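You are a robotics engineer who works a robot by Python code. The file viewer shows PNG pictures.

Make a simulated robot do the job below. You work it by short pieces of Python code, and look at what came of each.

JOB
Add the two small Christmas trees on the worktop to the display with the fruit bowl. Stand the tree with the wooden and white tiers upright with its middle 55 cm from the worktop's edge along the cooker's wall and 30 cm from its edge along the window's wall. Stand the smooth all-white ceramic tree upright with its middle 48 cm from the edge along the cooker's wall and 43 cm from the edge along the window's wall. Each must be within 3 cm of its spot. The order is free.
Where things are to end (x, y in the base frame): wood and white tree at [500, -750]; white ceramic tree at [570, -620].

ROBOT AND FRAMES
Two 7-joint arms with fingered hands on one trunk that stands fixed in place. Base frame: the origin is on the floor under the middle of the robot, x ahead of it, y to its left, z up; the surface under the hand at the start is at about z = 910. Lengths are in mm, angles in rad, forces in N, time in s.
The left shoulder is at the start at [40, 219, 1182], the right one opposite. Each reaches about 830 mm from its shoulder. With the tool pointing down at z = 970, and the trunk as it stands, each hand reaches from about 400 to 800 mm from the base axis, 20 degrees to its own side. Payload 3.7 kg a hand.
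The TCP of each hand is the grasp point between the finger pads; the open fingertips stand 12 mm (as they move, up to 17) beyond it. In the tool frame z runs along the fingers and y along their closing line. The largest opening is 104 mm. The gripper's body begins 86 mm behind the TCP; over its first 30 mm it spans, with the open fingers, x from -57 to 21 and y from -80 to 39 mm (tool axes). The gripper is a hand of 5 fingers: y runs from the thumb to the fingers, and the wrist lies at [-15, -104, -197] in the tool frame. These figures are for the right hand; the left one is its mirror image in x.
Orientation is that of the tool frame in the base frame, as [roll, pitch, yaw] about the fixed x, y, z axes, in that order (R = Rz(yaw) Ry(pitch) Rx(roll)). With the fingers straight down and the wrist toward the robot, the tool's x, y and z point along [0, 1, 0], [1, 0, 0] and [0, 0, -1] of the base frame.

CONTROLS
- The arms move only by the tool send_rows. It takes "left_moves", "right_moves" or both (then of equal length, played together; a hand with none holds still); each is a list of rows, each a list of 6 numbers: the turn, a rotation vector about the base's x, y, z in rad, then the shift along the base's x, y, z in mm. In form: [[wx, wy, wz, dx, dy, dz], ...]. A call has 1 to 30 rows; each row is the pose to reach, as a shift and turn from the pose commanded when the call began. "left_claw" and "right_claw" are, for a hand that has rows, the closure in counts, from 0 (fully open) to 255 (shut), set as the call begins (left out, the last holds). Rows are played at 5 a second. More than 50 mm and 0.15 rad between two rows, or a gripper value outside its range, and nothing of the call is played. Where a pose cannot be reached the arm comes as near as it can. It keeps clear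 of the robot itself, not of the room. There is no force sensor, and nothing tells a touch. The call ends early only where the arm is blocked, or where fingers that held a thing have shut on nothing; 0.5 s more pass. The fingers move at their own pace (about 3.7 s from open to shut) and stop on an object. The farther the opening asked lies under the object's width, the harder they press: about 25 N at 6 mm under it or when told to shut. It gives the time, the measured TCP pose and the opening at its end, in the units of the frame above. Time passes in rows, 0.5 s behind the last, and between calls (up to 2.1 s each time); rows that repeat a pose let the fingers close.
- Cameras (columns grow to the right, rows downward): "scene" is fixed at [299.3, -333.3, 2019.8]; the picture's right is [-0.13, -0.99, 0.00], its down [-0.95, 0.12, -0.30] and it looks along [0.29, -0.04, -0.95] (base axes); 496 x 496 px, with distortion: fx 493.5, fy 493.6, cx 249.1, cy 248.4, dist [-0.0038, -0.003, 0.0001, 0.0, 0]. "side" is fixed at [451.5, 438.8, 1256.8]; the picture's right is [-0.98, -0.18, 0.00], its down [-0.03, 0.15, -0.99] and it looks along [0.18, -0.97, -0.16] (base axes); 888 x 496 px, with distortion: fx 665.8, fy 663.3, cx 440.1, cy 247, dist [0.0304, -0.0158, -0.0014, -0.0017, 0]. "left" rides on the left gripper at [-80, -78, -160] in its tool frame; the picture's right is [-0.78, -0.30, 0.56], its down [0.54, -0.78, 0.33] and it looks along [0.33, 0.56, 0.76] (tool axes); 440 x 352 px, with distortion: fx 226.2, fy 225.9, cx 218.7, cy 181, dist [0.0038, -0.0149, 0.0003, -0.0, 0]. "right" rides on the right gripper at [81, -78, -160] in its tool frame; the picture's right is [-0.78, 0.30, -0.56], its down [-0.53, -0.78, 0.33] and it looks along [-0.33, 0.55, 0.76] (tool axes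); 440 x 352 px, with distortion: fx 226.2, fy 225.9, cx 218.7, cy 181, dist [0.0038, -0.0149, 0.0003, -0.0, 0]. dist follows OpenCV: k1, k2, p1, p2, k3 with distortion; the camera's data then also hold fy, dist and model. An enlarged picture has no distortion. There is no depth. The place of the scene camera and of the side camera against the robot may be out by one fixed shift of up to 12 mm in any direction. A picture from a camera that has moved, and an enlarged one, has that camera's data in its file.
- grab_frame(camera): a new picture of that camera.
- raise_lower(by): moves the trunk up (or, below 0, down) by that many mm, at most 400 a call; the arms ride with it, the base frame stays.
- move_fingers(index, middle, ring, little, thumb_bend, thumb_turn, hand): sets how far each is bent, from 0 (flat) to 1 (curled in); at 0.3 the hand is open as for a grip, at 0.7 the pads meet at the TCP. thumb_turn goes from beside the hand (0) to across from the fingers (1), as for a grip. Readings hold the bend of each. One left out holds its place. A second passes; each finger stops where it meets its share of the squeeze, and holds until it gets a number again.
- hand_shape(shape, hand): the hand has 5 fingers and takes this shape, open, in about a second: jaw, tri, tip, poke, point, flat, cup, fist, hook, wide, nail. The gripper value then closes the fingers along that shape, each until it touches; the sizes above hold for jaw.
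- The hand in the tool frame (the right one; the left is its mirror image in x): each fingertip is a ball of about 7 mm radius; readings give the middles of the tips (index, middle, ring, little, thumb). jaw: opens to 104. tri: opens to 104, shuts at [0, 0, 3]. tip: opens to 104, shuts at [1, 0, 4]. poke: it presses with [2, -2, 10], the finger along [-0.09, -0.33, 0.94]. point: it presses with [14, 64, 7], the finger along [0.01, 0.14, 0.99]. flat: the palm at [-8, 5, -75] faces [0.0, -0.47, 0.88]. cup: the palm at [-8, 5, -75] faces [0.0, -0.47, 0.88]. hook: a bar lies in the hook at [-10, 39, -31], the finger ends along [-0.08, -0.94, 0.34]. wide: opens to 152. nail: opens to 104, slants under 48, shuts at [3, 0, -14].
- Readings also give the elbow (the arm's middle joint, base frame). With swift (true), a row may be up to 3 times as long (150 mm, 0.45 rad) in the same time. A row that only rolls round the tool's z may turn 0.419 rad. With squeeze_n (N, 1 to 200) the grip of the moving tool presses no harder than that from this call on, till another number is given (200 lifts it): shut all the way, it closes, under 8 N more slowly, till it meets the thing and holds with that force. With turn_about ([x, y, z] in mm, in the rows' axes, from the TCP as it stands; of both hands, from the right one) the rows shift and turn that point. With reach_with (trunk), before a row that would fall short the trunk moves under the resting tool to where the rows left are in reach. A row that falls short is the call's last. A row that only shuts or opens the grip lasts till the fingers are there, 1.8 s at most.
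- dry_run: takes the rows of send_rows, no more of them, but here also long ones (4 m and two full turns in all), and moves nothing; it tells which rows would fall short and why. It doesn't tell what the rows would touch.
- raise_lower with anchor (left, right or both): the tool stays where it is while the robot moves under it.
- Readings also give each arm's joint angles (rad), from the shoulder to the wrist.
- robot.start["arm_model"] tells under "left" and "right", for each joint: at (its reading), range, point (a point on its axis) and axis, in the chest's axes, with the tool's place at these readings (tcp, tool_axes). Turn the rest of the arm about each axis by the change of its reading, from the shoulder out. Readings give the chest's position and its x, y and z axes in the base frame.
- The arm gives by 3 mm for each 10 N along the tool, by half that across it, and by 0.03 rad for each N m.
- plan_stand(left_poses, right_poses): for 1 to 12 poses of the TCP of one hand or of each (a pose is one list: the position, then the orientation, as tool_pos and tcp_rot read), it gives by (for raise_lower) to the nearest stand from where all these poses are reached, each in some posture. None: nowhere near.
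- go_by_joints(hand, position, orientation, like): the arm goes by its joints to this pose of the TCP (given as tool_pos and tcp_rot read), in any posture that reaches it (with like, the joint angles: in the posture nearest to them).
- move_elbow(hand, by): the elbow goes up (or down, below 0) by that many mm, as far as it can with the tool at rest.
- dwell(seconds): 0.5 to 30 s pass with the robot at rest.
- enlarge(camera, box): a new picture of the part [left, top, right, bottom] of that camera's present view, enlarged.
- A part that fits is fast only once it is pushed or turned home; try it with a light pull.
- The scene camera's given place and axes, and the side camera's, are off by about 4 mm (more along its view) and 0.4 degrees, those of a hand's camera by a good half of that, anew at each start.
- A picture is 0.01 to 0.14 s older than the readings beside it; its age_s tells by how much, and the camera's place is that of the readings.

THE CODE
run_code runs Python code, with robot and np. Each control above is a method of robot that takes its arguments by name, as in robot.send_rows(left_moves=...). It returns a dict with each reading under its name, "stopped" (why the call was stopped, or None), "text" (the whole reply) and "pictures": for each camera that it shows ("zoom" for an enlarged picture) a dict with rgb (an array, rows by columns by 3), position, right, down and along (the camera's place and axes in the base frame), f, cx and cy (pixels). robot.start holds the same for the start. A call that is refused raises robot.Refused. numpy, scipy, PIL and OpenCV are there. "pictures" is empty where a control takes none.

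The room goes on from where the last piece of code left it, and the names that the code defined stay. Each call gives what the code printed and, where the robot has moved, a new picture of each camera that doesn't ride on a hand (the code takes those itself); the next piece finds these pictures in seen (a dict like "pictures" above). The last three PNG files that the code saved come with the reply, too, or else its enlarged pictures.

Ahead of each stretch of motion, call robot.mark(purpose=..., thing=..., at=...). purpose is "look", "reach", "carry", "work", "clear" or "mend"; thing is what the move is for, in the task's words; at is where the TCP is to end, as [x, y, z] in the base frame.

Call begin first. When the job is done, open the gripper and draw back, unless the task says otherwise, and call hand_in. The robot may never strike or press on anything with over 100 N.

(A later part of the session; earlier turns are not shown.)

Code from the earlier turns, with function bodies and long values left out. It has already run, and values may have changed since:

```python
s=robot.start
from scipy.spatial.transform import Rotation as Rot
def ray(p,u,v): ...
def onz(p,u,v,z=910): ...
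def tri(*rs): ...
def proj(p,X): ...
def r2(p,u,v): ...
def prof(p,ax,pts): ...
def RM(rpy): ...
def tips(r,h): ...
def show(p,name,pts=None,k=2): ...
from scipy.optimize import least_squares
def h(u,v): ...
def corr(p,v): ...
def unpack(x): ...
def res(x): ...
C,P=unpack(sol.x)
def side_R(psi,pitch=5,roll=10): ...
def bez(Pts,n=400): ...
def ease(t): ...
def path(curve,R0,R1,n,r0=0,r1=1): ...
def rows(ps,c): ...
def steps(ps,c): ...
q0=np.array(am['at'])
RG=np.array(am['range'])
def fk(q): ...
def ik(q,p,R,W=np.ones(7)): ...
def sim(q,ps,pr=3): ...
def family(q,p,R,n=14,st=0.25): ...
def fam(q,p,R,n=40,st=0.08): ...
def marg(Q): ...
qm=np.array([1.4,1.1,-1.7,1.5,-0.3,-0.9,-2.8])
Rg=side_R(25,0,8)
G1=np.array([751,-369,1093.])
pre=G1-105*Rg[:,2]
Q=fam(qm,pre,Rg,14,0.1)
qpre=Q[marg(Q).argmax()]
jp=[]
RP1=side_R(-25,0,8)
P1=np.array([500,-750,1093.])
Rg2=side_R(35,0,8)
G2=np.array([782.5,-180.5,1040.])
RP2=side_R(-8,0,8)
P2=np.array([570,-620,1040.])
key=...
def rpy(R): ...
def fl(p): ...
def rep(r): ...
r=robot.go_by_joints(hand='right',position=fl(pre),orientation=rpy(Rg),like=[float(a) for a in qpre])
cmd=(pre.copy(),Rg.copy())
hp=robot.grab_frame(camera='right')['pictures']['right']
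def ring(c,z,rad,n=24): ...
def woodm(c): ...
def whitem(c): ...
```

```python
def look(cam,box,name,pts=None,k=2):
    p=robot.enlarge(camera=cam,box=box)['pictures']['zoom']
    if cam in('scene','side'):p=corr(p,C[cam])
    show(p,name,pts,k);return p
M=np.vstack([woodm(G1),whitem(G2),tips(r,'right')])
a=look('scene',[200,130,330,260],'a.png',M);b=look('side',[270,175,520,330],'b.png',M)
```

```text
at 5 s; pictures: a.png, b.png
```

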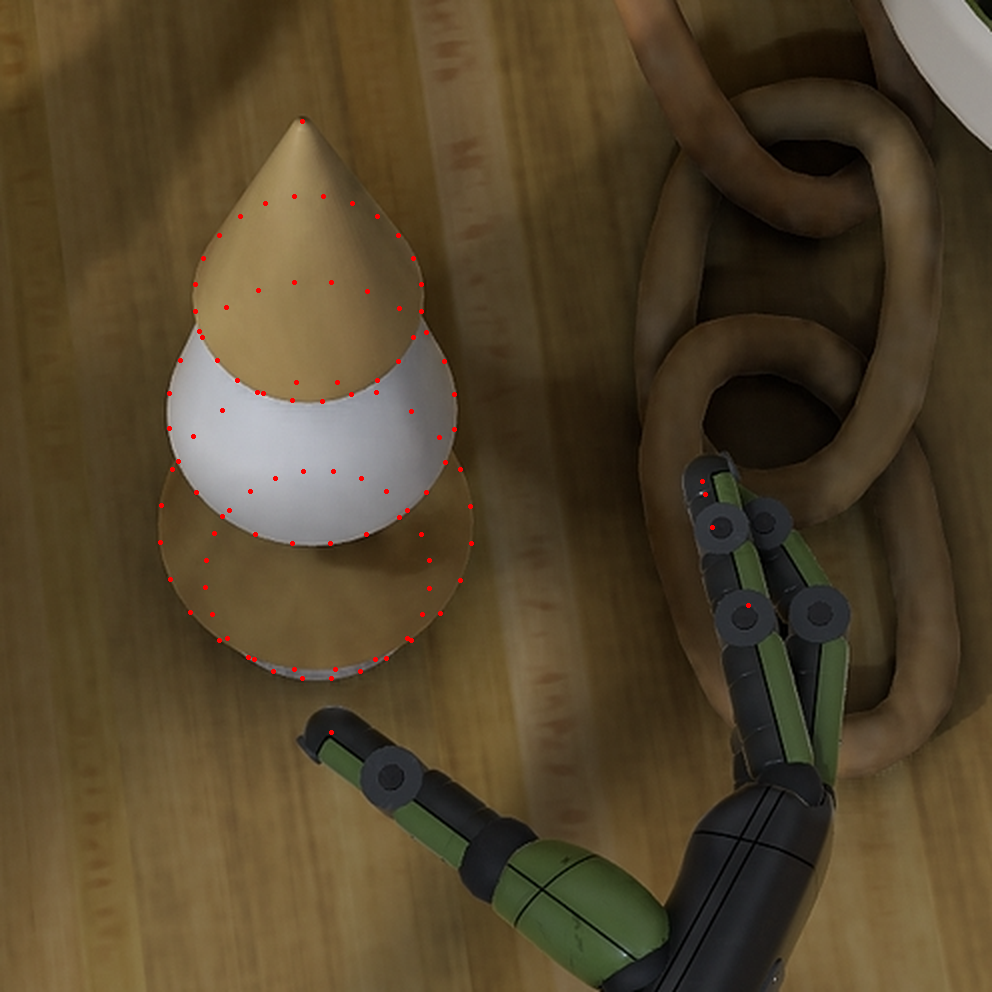

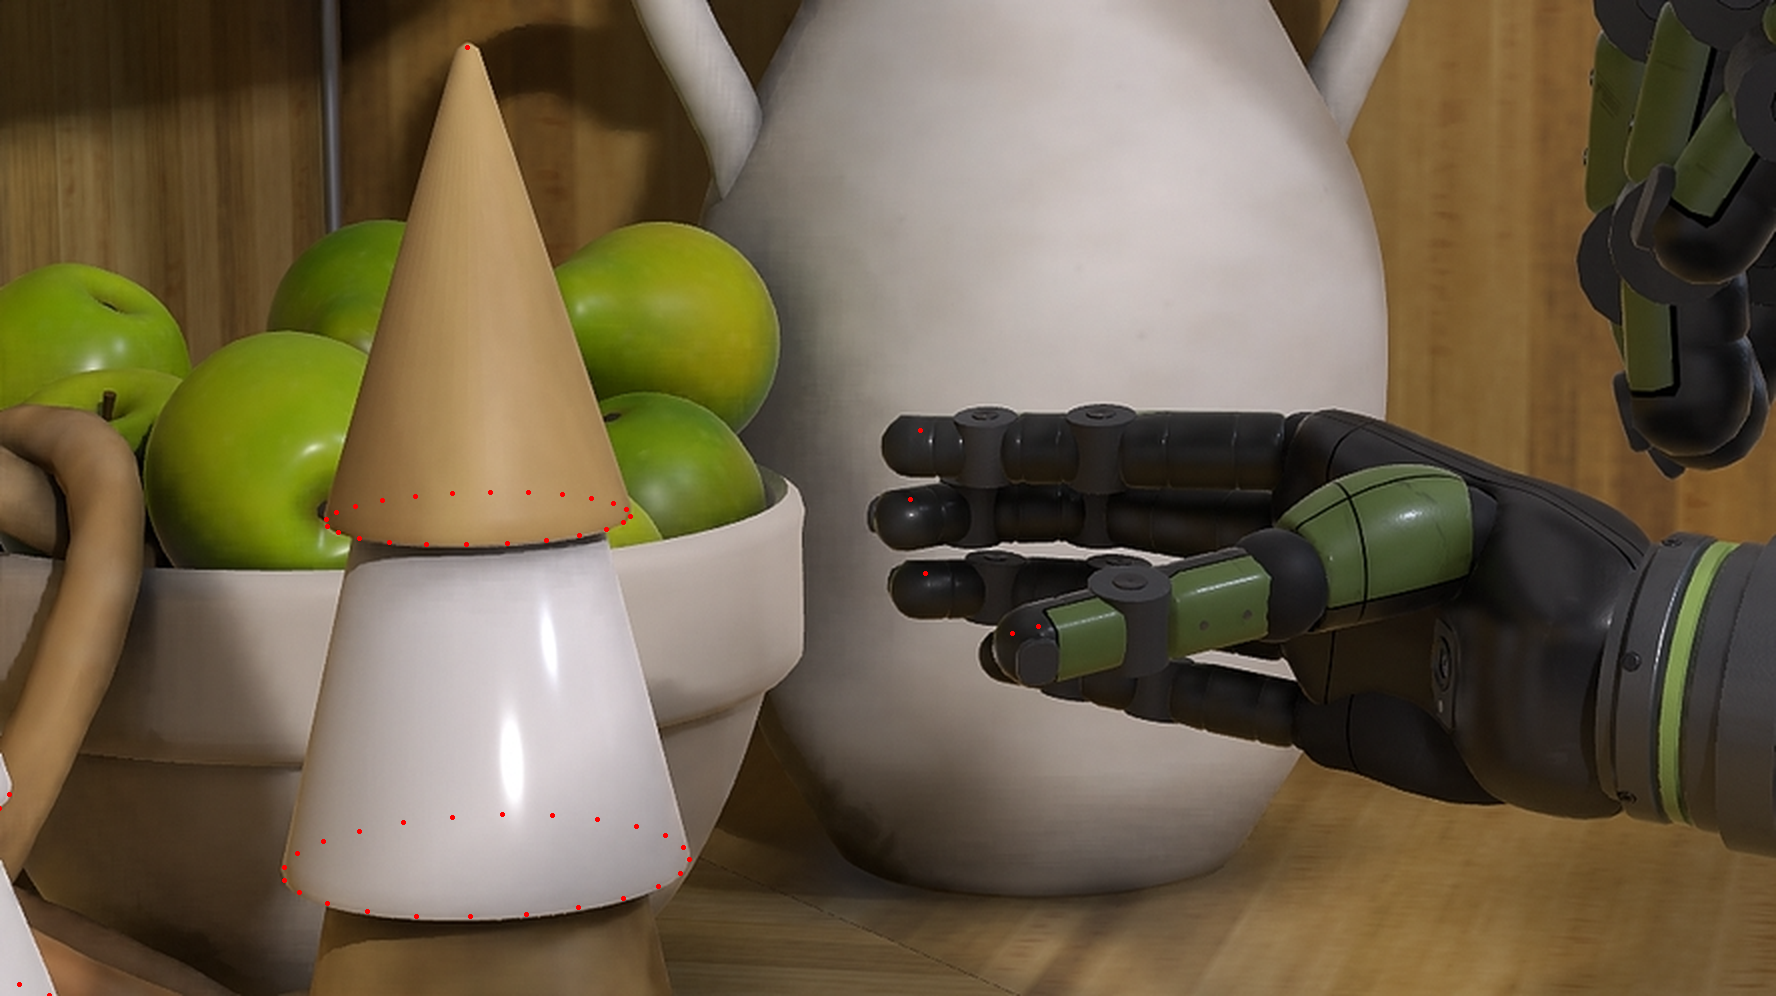

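```python
def go(ps,**kw):
    global cmd
    print('steps',steps(ps,cmd))
    r=robot.send_rows(right_moves=rows(ps,cmd),**kw)
    cmd=(ps[-1][0].copy(),ps[-1][1].copy());rep(r);return r
G1=np.array([750,-368.5,1096.])
r=go(path(bez([cmd[0],G1]),cmd[1],Rg,8))
if r['stopped'] is None:
    r=go([cmd]*2,right_claw=255,squeeze_n=18)
M=np.vstack([woodm([751,-369]),tips(r,'right')])
a=look('scene',[180,120,310,250],'a.png',M);b=look('side',[250,175,480,415],'b.png',M)
```

```text
steps (np.float64(19.96685444142768), 0.0)
stopped None
time_s 7.3
right_tool_pos [748.0, -368.3, 1095.7]
right_tcp_rot [1.554, -1.435, 2.023]
right_finger_gap 103.9
right_bend [0.3, 0.3, 0.3, 0.3, 0.3, 0.97]
right_fingertips [[6.0, 58.1, 2.8], [-10.4, 59.5, 4.4], [-27.8, 59.0, 0.8], [-42.3, 57.1, -19.0], [0.3, -58.8, 1.9]]
right_joint angles [1.62, 0.831, -2.053, 1.265, -0.456, -0.763, -2.515]
right_elbow [266.5, -441.5, 1183.9]
chest position [3.1, -1.3, 1182.0]
left_tool_pos [426.0, -35.0, 1188.4]
steps (np.float64(0.0), 0.0)
stopped None
time_s 10.3
right_tool_pos [747.9, -368.8, 1096.0]
right_tcp_rot [1.567, -1.434, 2.007]
right_finger_gap 47.5
right_bend [0.5, 0.53, 0.52, 0.54, 0.55, 1.0]
right_fingertips [[5.9, 32.9, 3.8], [-11.3, 30.0, 4.2], [-27.6, 31.0, 0.5], [-42.5, 31.7, -11.9], [0.9, -33.2, 3.3]]
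right_joint angles [1.62, 0.831, -2.053, 1.264, -0.457, -0.764, -2.515]
right_elbow [266.5, -441.5, 1183.9]
chest position [3.1, -1.5, 1182.0]
left_tool_pos [426.2, -35.0, 1188.3]
at 10 s; pictures: scene, side, a.png, b.png
```

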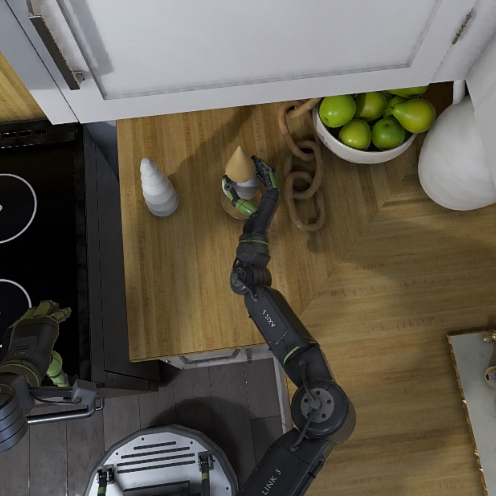

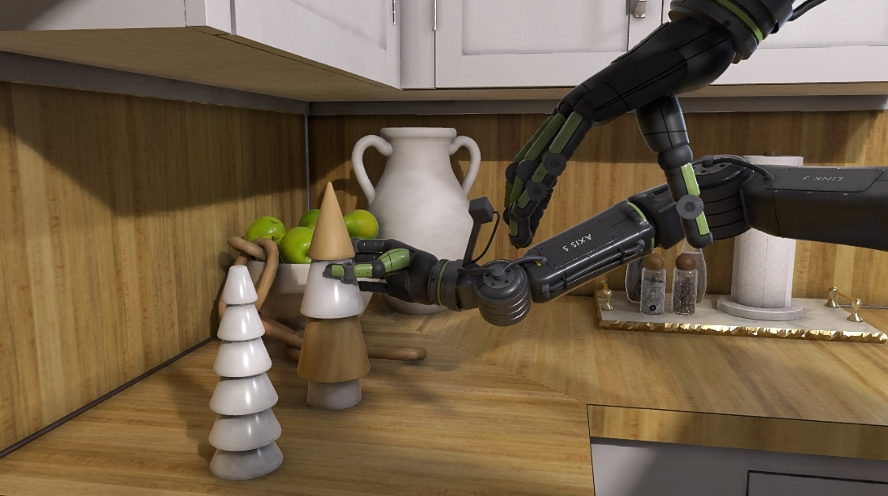

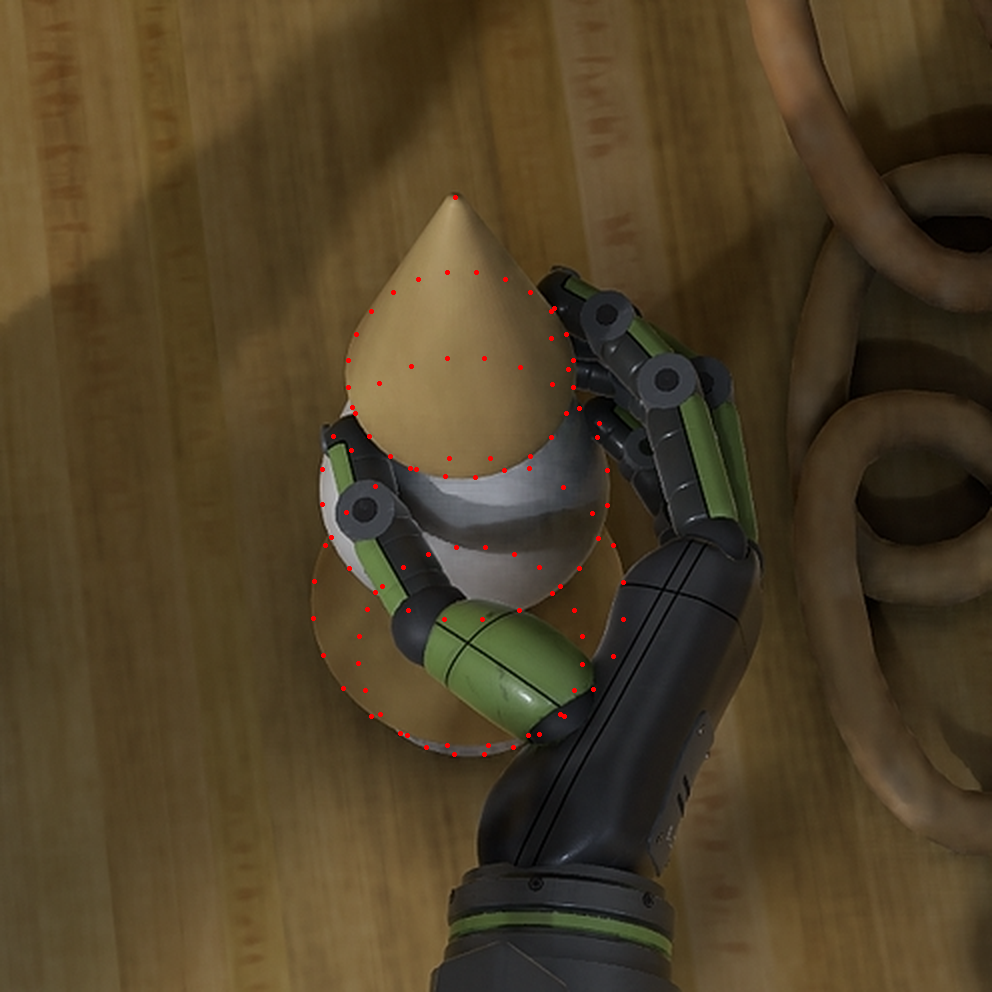

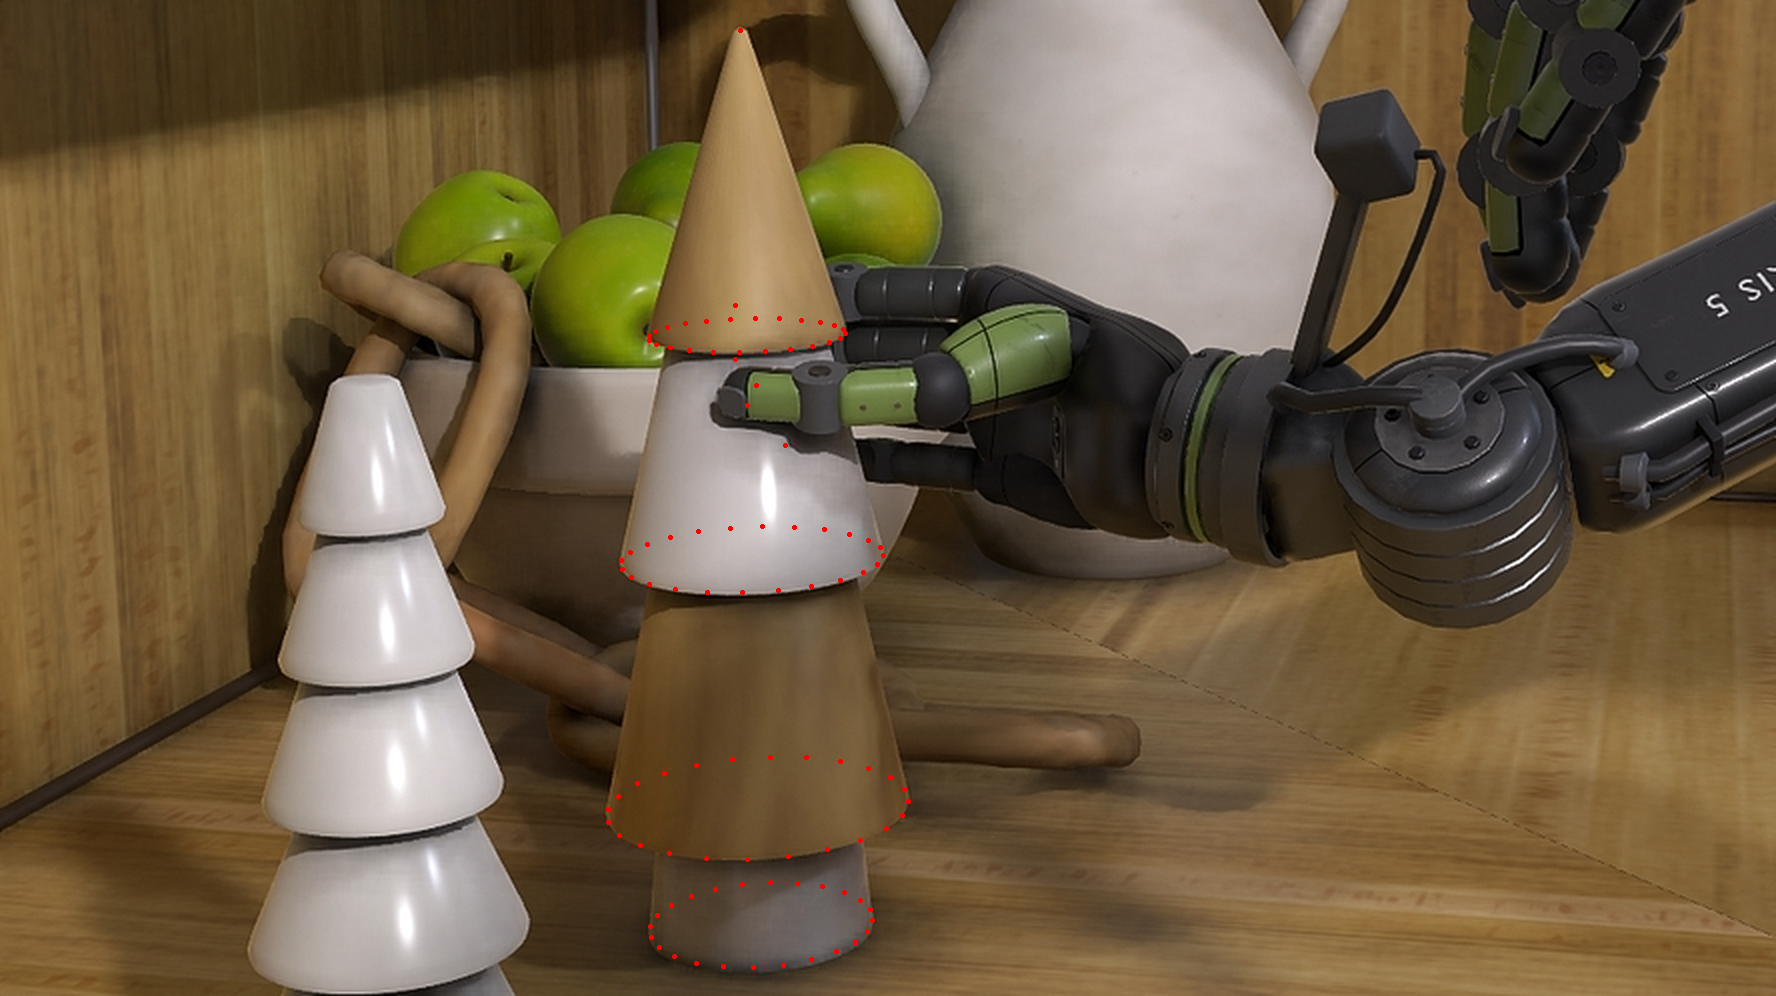

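```python
P1=np.array([500,-750,1096.])
robot.mark(purpose='carry',thing='wood and white tree',at=fl(P1))
h0=robot.grab_frame(camera='right')['pictures']['right']
grip=(np.array(r['right_tool_pos']),RM(r['right_tcp_rot']))
loc=(woodm([751,-369])-grip[0])@grip[1]
def held(r): return np.array(r['right_tool_pos'])+loc@RM(r['right_tcp_rot']).T
r=go(path(bez([G1,G1+[0,0,22],G1+[-12,-3,32]]),Rg,Rg,5))
M=held(r)
a=look('scene',[180,120,310,250],'a.png',M);b=look('side',[250,150,480,415],'b.png',M)
```

```text
steps (np.float64(10.939465900764397), 0.0)
stopped None
time_s 11.7
right_tool_pos [739.5, -372.9, 1127.9]
right_tcp_rot [1.579, -1.436, 1.999]
right_finger_gap 45.2
right_bend [0.51, 0.54, 0.53, 0.56, 0.55, 1.0]
right_fingertips [[5.9, 31.9, 4.5], [-11.4, 27.4, 4.0], [-27.4, 29.6, 0.0], [-43.0, 28.5, -12.4], [0.0, -31.1, 2.8]]
right_joint angles [1.703, 0.89, -2.056, 1.353, -0.384, -0.747, -2.608]
right_elbow [255.8, -454.9, 1203.8]
chest position [3.7, -2.9, 1180.6]
left_tool_pos [426.5, -34.8, 1187.7]
at 12 s; pictures: scene, side, a.png, b.png
```

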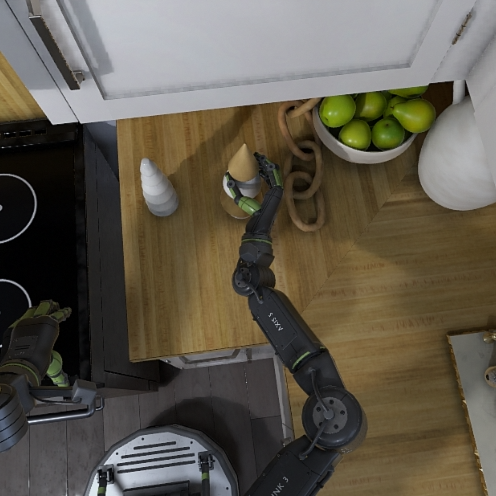

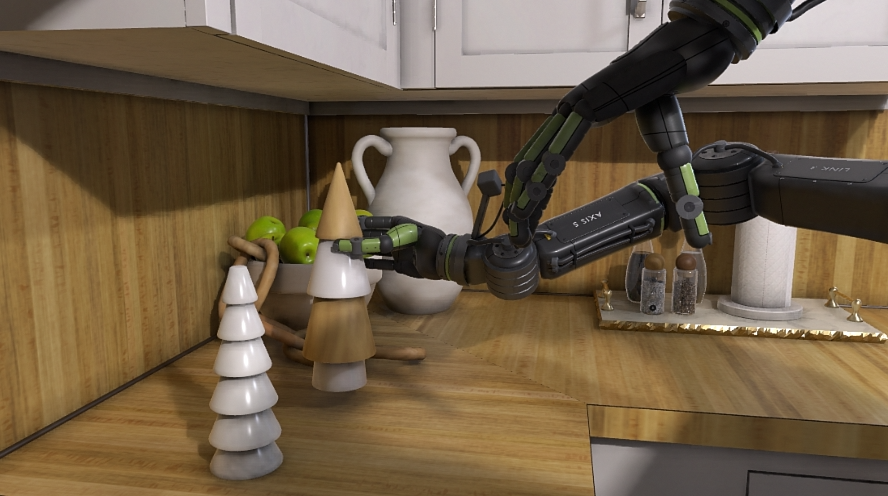

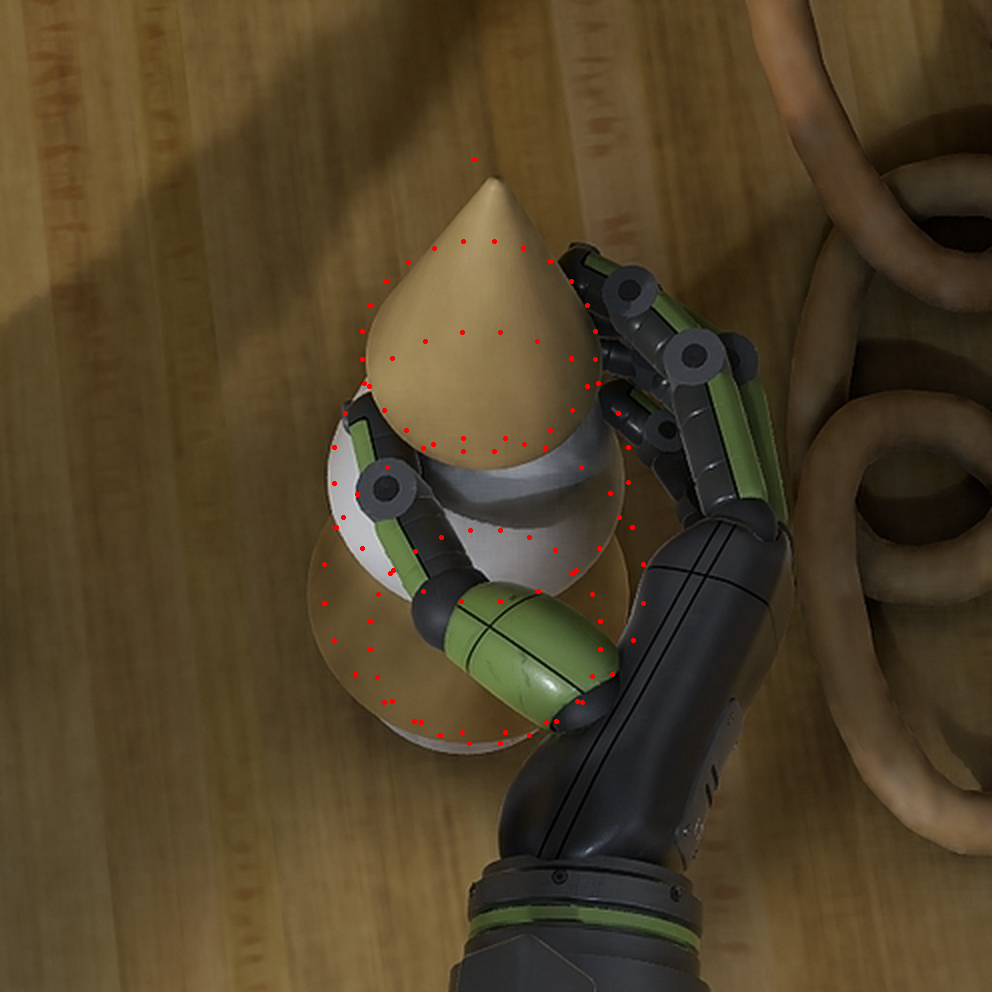

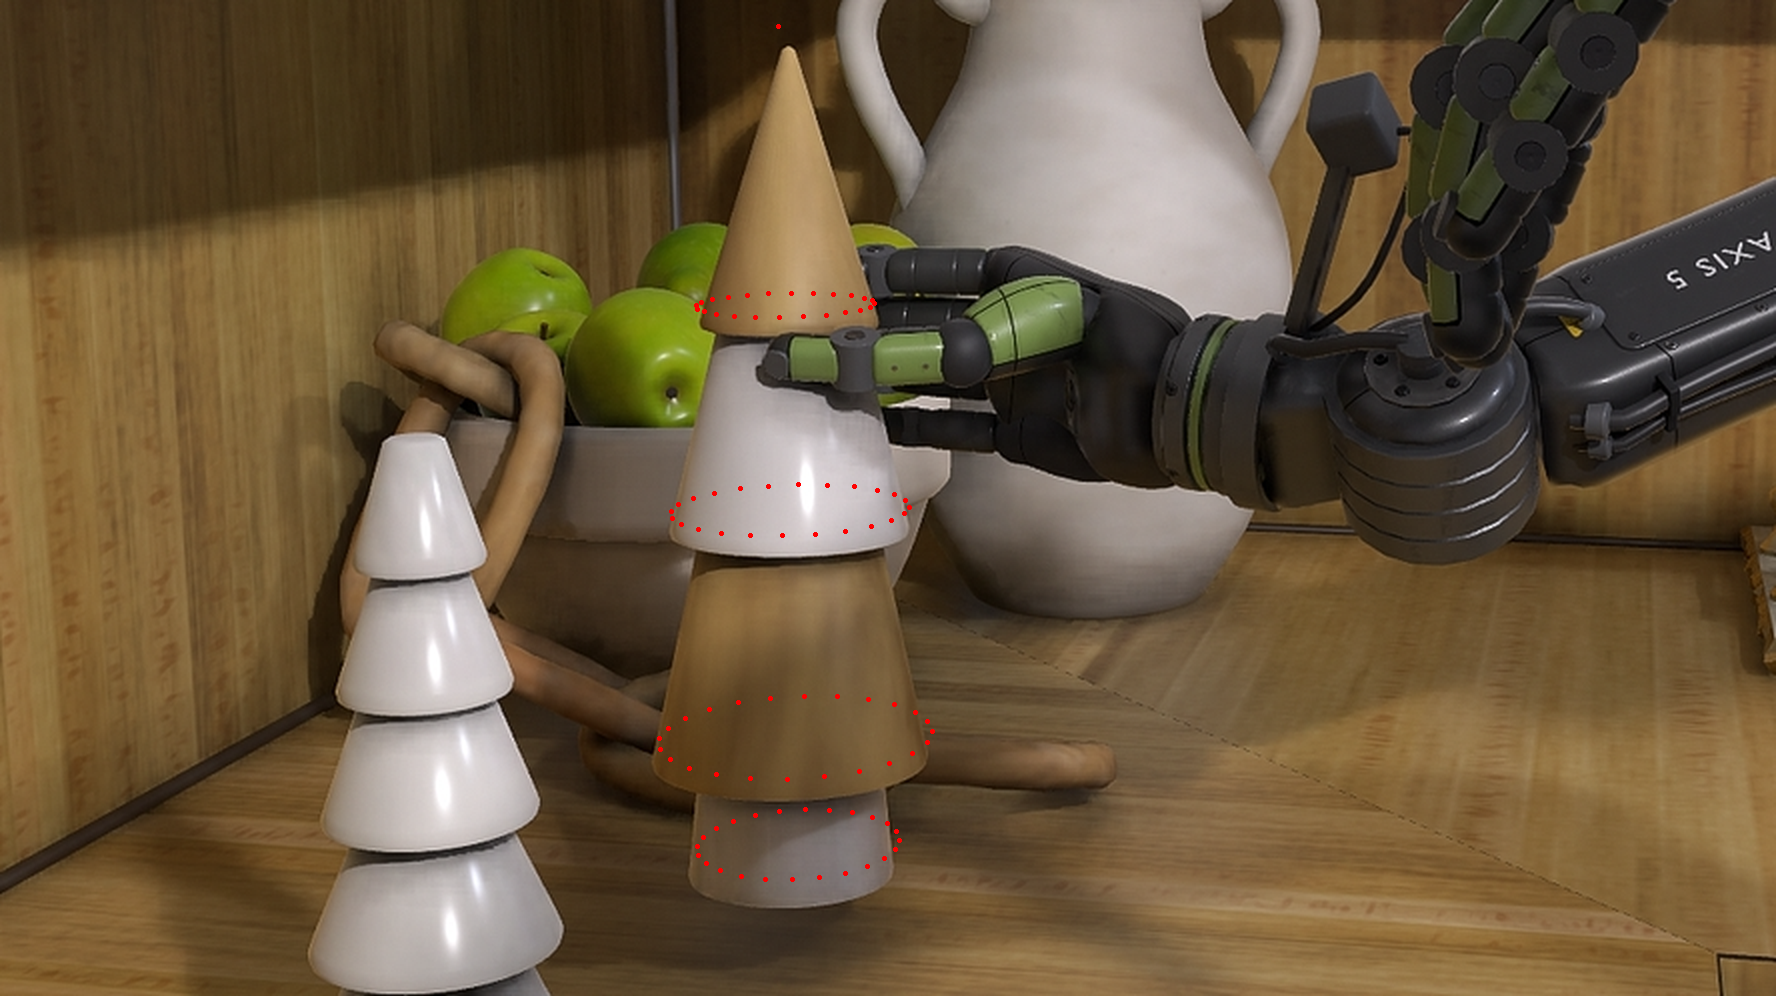

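```python
RP1=side_R(-25,0,8)
cv=bez([cmd[0],[600,-385,1155],[525,-560,1155],[501,-750,1124]])
for c in ([665,-520],[680,-485],[720,-478]):print(np.linalg.norm(cv[:,:2]-c,axis=1).min())
ps=path(cv,cmd[1],RP1,24)
d=robot.dry_run(right_moves=rows(ps,cmd));print(d['text'])
if 'every row' in d['text']:
    r=go(ps)
    M=held(r)
    a=look('scene',[366,215,496,345],'a.png',M);b=look('side',[450,150,640,360],'b.png',M)
    h1=robot.grab_frame(camera='right')['pictures']['right'];show(h1,'c.png',M)
```

```text
88.6123549468869
78.64915274687307
98.28501714398456
every row is in reach
right fingertips at the last pose, as now bent (base frame): [[492.0, -780.0, 1134.0], [492.0, -778.0, 1117.0], [487.0, -780.0, 1100.0], [476.0, -775.0, 1085.0], [517.0, -723.0, 1120.0]]
steps (np.float64(31.443496682907856), 0.056952795358272634)
stopped None
time_s 17.0
right_tool_pos [500.6, -750.2, 1125.0]
right_tcp_rot [1.617, -1.43, 1.09]
right_finger_gap 44.4
right_bend [0.51, 0.54, 0.53, 0.56, 0.55, 1.0]
right_fingertips [[5.9, 31.9, 4.5], [-11.4, 27.4, 4.0], [-28.2, 29.0, -0.2], [-43.0, 28.5, -12.4], [1.2, -31.5, 2.0]]
right_joint angles [1.78, 1.492, -2.077, 1.442, -0.211, -1.068, -2.871]
right_elbow [86.9, -535.1, 1181.0]
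chest position [1.8, -3.7, 1182.8]
left_tool_pos [426.1, -34.9, 1187.8]
at 17 s; pictures: scene, side, a.png, b.png, c.png
```

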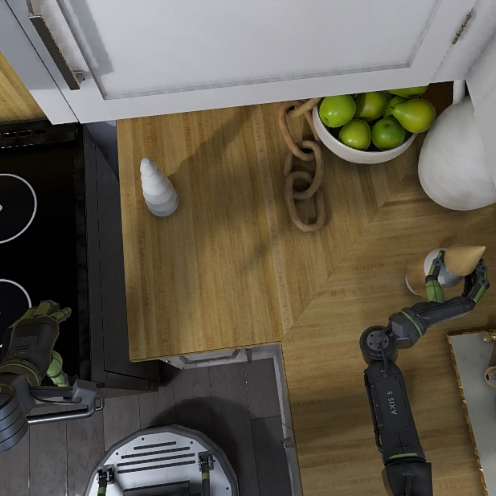

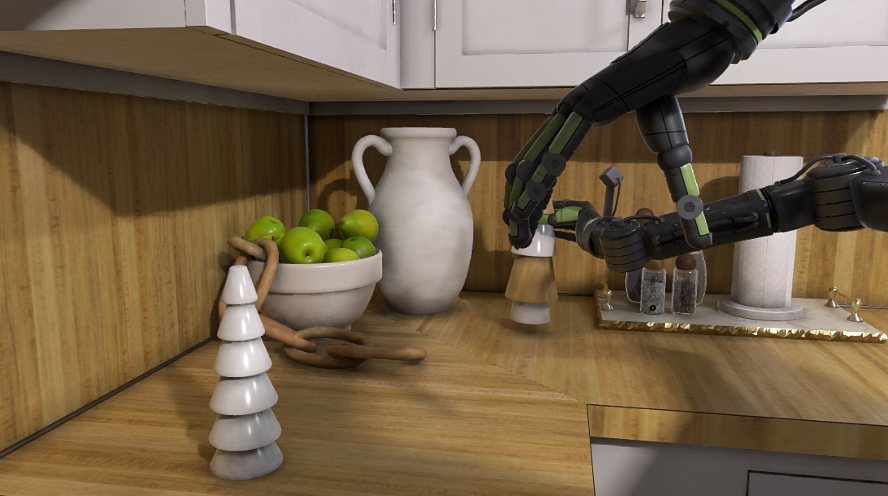

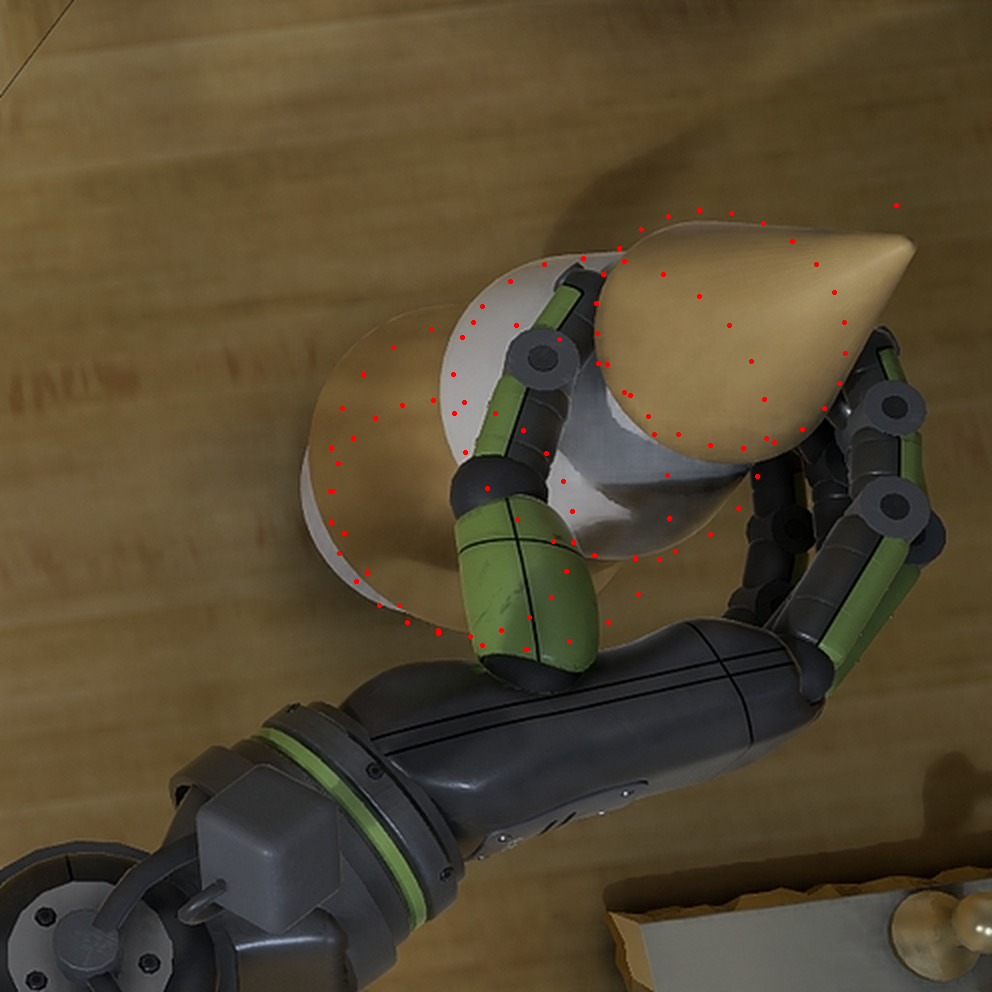

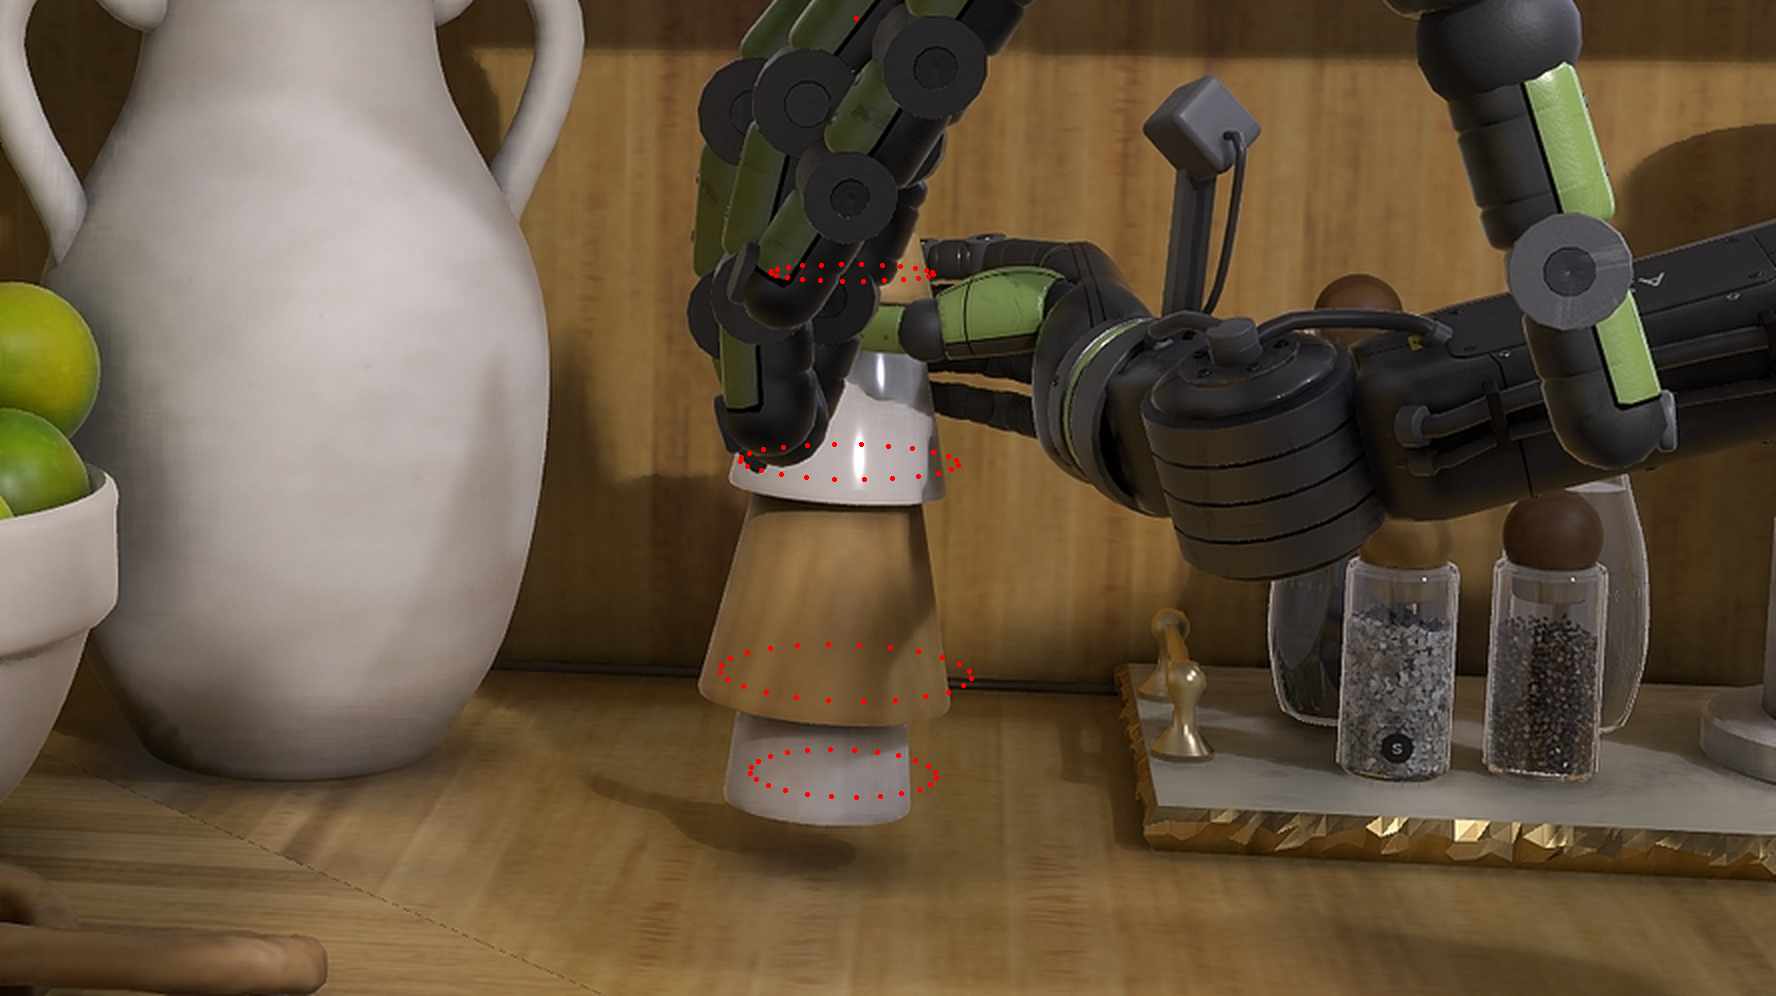

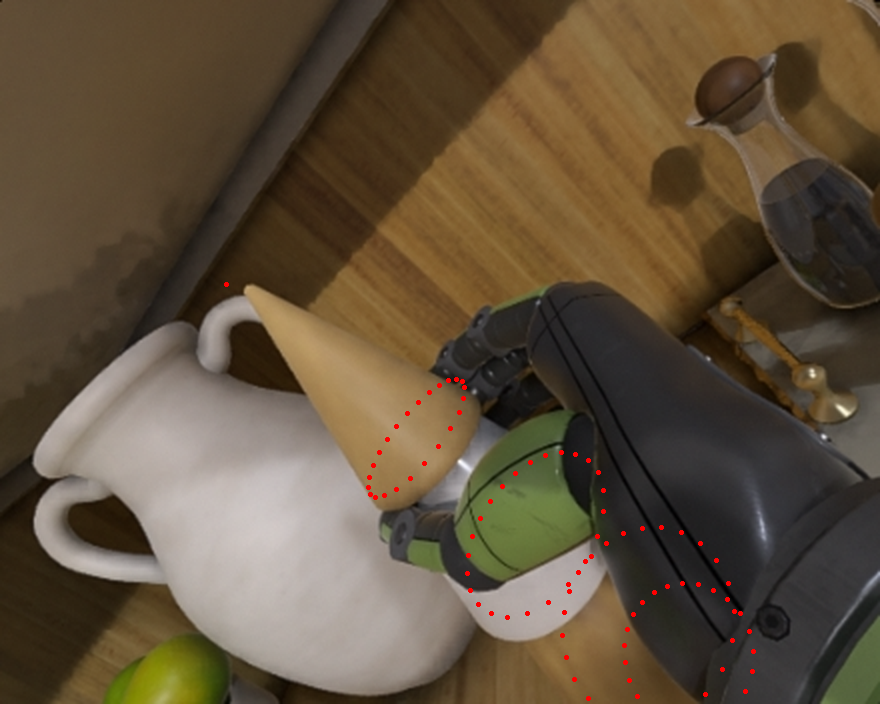

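```python
def fitpose(ob,x0,z0=905):
    # x: foot centre xyz, tilt rotvec x,y
    def model(x,z,rad,n=720): return x[:3]+(ring([0,0],z-z0,rad,n))@Rot.from_rotvec([x[3],x[4],0]).as_matrix().T
    def f(x):
        o=[]
        for p,(z,rad),uvs in ob:
            sc_=np.linalg.norm(x[:3]-p['position'])/p['f']
            U=proj(p,model(x,z,rad,180))
            for uv in uvs:
                uv=np.array(h(*uv))
                if rad==0:o+=list((U[0]-uv)*sc_)
                else:
                    A=U;B=np.roll(U,1,0);t=np.clip(((uv-A)*(B-A)).sum(1)/((B-A)**2).sum(1),0,1)
                    o.append(np.linalg.norm(A+t[:,None]*(B-A)-uv,axis=1).min()*sc_)
        return o
    so=least_squares(f,x0,x_scale=[1,1,1,.005,.005]);print(so.x,np.degrees(so.x[3:]),np.round(so.fun,1));return so.x
W0,W1,W2,W3,W4=(1197,0),(1102,30.4),(1030,41.1),(948,47.9),(908,35.7)
x=fitpose([(a,W0,[(911,244)]),(a,W1,[(596,350),(720,463)]),(a,W2,[(440,390),(470,295),(600,560)]),(a,W3,[(310,440),(370,325)]),(a,W4,[(300,490),(330,570)]),
(b,W4,[(724,795),(911,805),(830,825)]),(b,W3,[(698,685),(949,703),(840,724)]),(b,W2,[(729,480),(945,493),(860,504)])],np.array([510,-745,926,0.03,-0.05]))
```

```text
[ 511.172 -747.916  924.215    0.037   -0.049] [ 2.135 -2.794] [-0.3 -0.3  0.   0.3  0.3  1.6  0.8  1.4  1.1  0.4  0.8  0.   1.   1.   0.7  0.8  0.4  1.   0.4  0.2]
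at 17 s; pictures: none, as the robot has not moved
```

```python
Rc=Rot.from_rotvec([-x[3],-x[4],0]).as_matrix()
tp=np.array(r['right_tool_pos']);foot=tp+Rc@(x[:3]-tp);print(foot)
goal=cmd[0]+np.array([500.5,-750.5,903.5])-foot;print(goal)
ps=path(bez([cmd[0],goal]),cmd[1],Rc@cmd[1],7,0,0.7)
d=robot.dry_run(right_moves=rows(ps,cmd));print(d['text'])
if 'every row' in d['text']:
    r=go(ps)
    M=woodm([500,-750])
    a=look('scene',[366,215,496,345],'a.png',M);b=look('side',[450,150,640,360],'b.png',M)
```

```text
[ 501.373 -755.402  923.993]
[ 500.127 -745.098 1103.507]
every row is in reach
right fingertips at the last pose, as now bent (base frame): [[491.0, -774.0, 1115.0], [491.0, -774.0, 1098.0], [485.0, -776.0, 1082.0], [473.0, -772.0, 1067.0], [516.0, -719.0, 1098.0]]
steps (np.float64(4.692791965597305), 0.019327066745151132)
stopped None
time_s 18.6
right_tool_pos [499.2, -745.4, 1104.1]
right_tcp_rot [1.728, -1.376, 0.983]
right_finger_gap 43.5
right_bend [0.51, 0.54, 0.53, 0.56, 0.55, 1.0]
right_fingertips [[5.9, 31.9, 4.5], [-11.4, 27.4, 4.0], [-28.2, 29.0, -0.2], [-42.7, 26.5, -12.5], [-0.1, -31.5, 2.9]]
right_joint angles [1.731, 1.48, -2.1, 1.44, -0.25, -1.094, -2.847]
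right_elbow [86.1, -535.1, 1180.0]
chest position [1.6, -3.2, 1182.8]
left_tool_pos [426.1, -34.6, 1187.8]
at 19 s; pictures: scene, side, a.png, b.png
```

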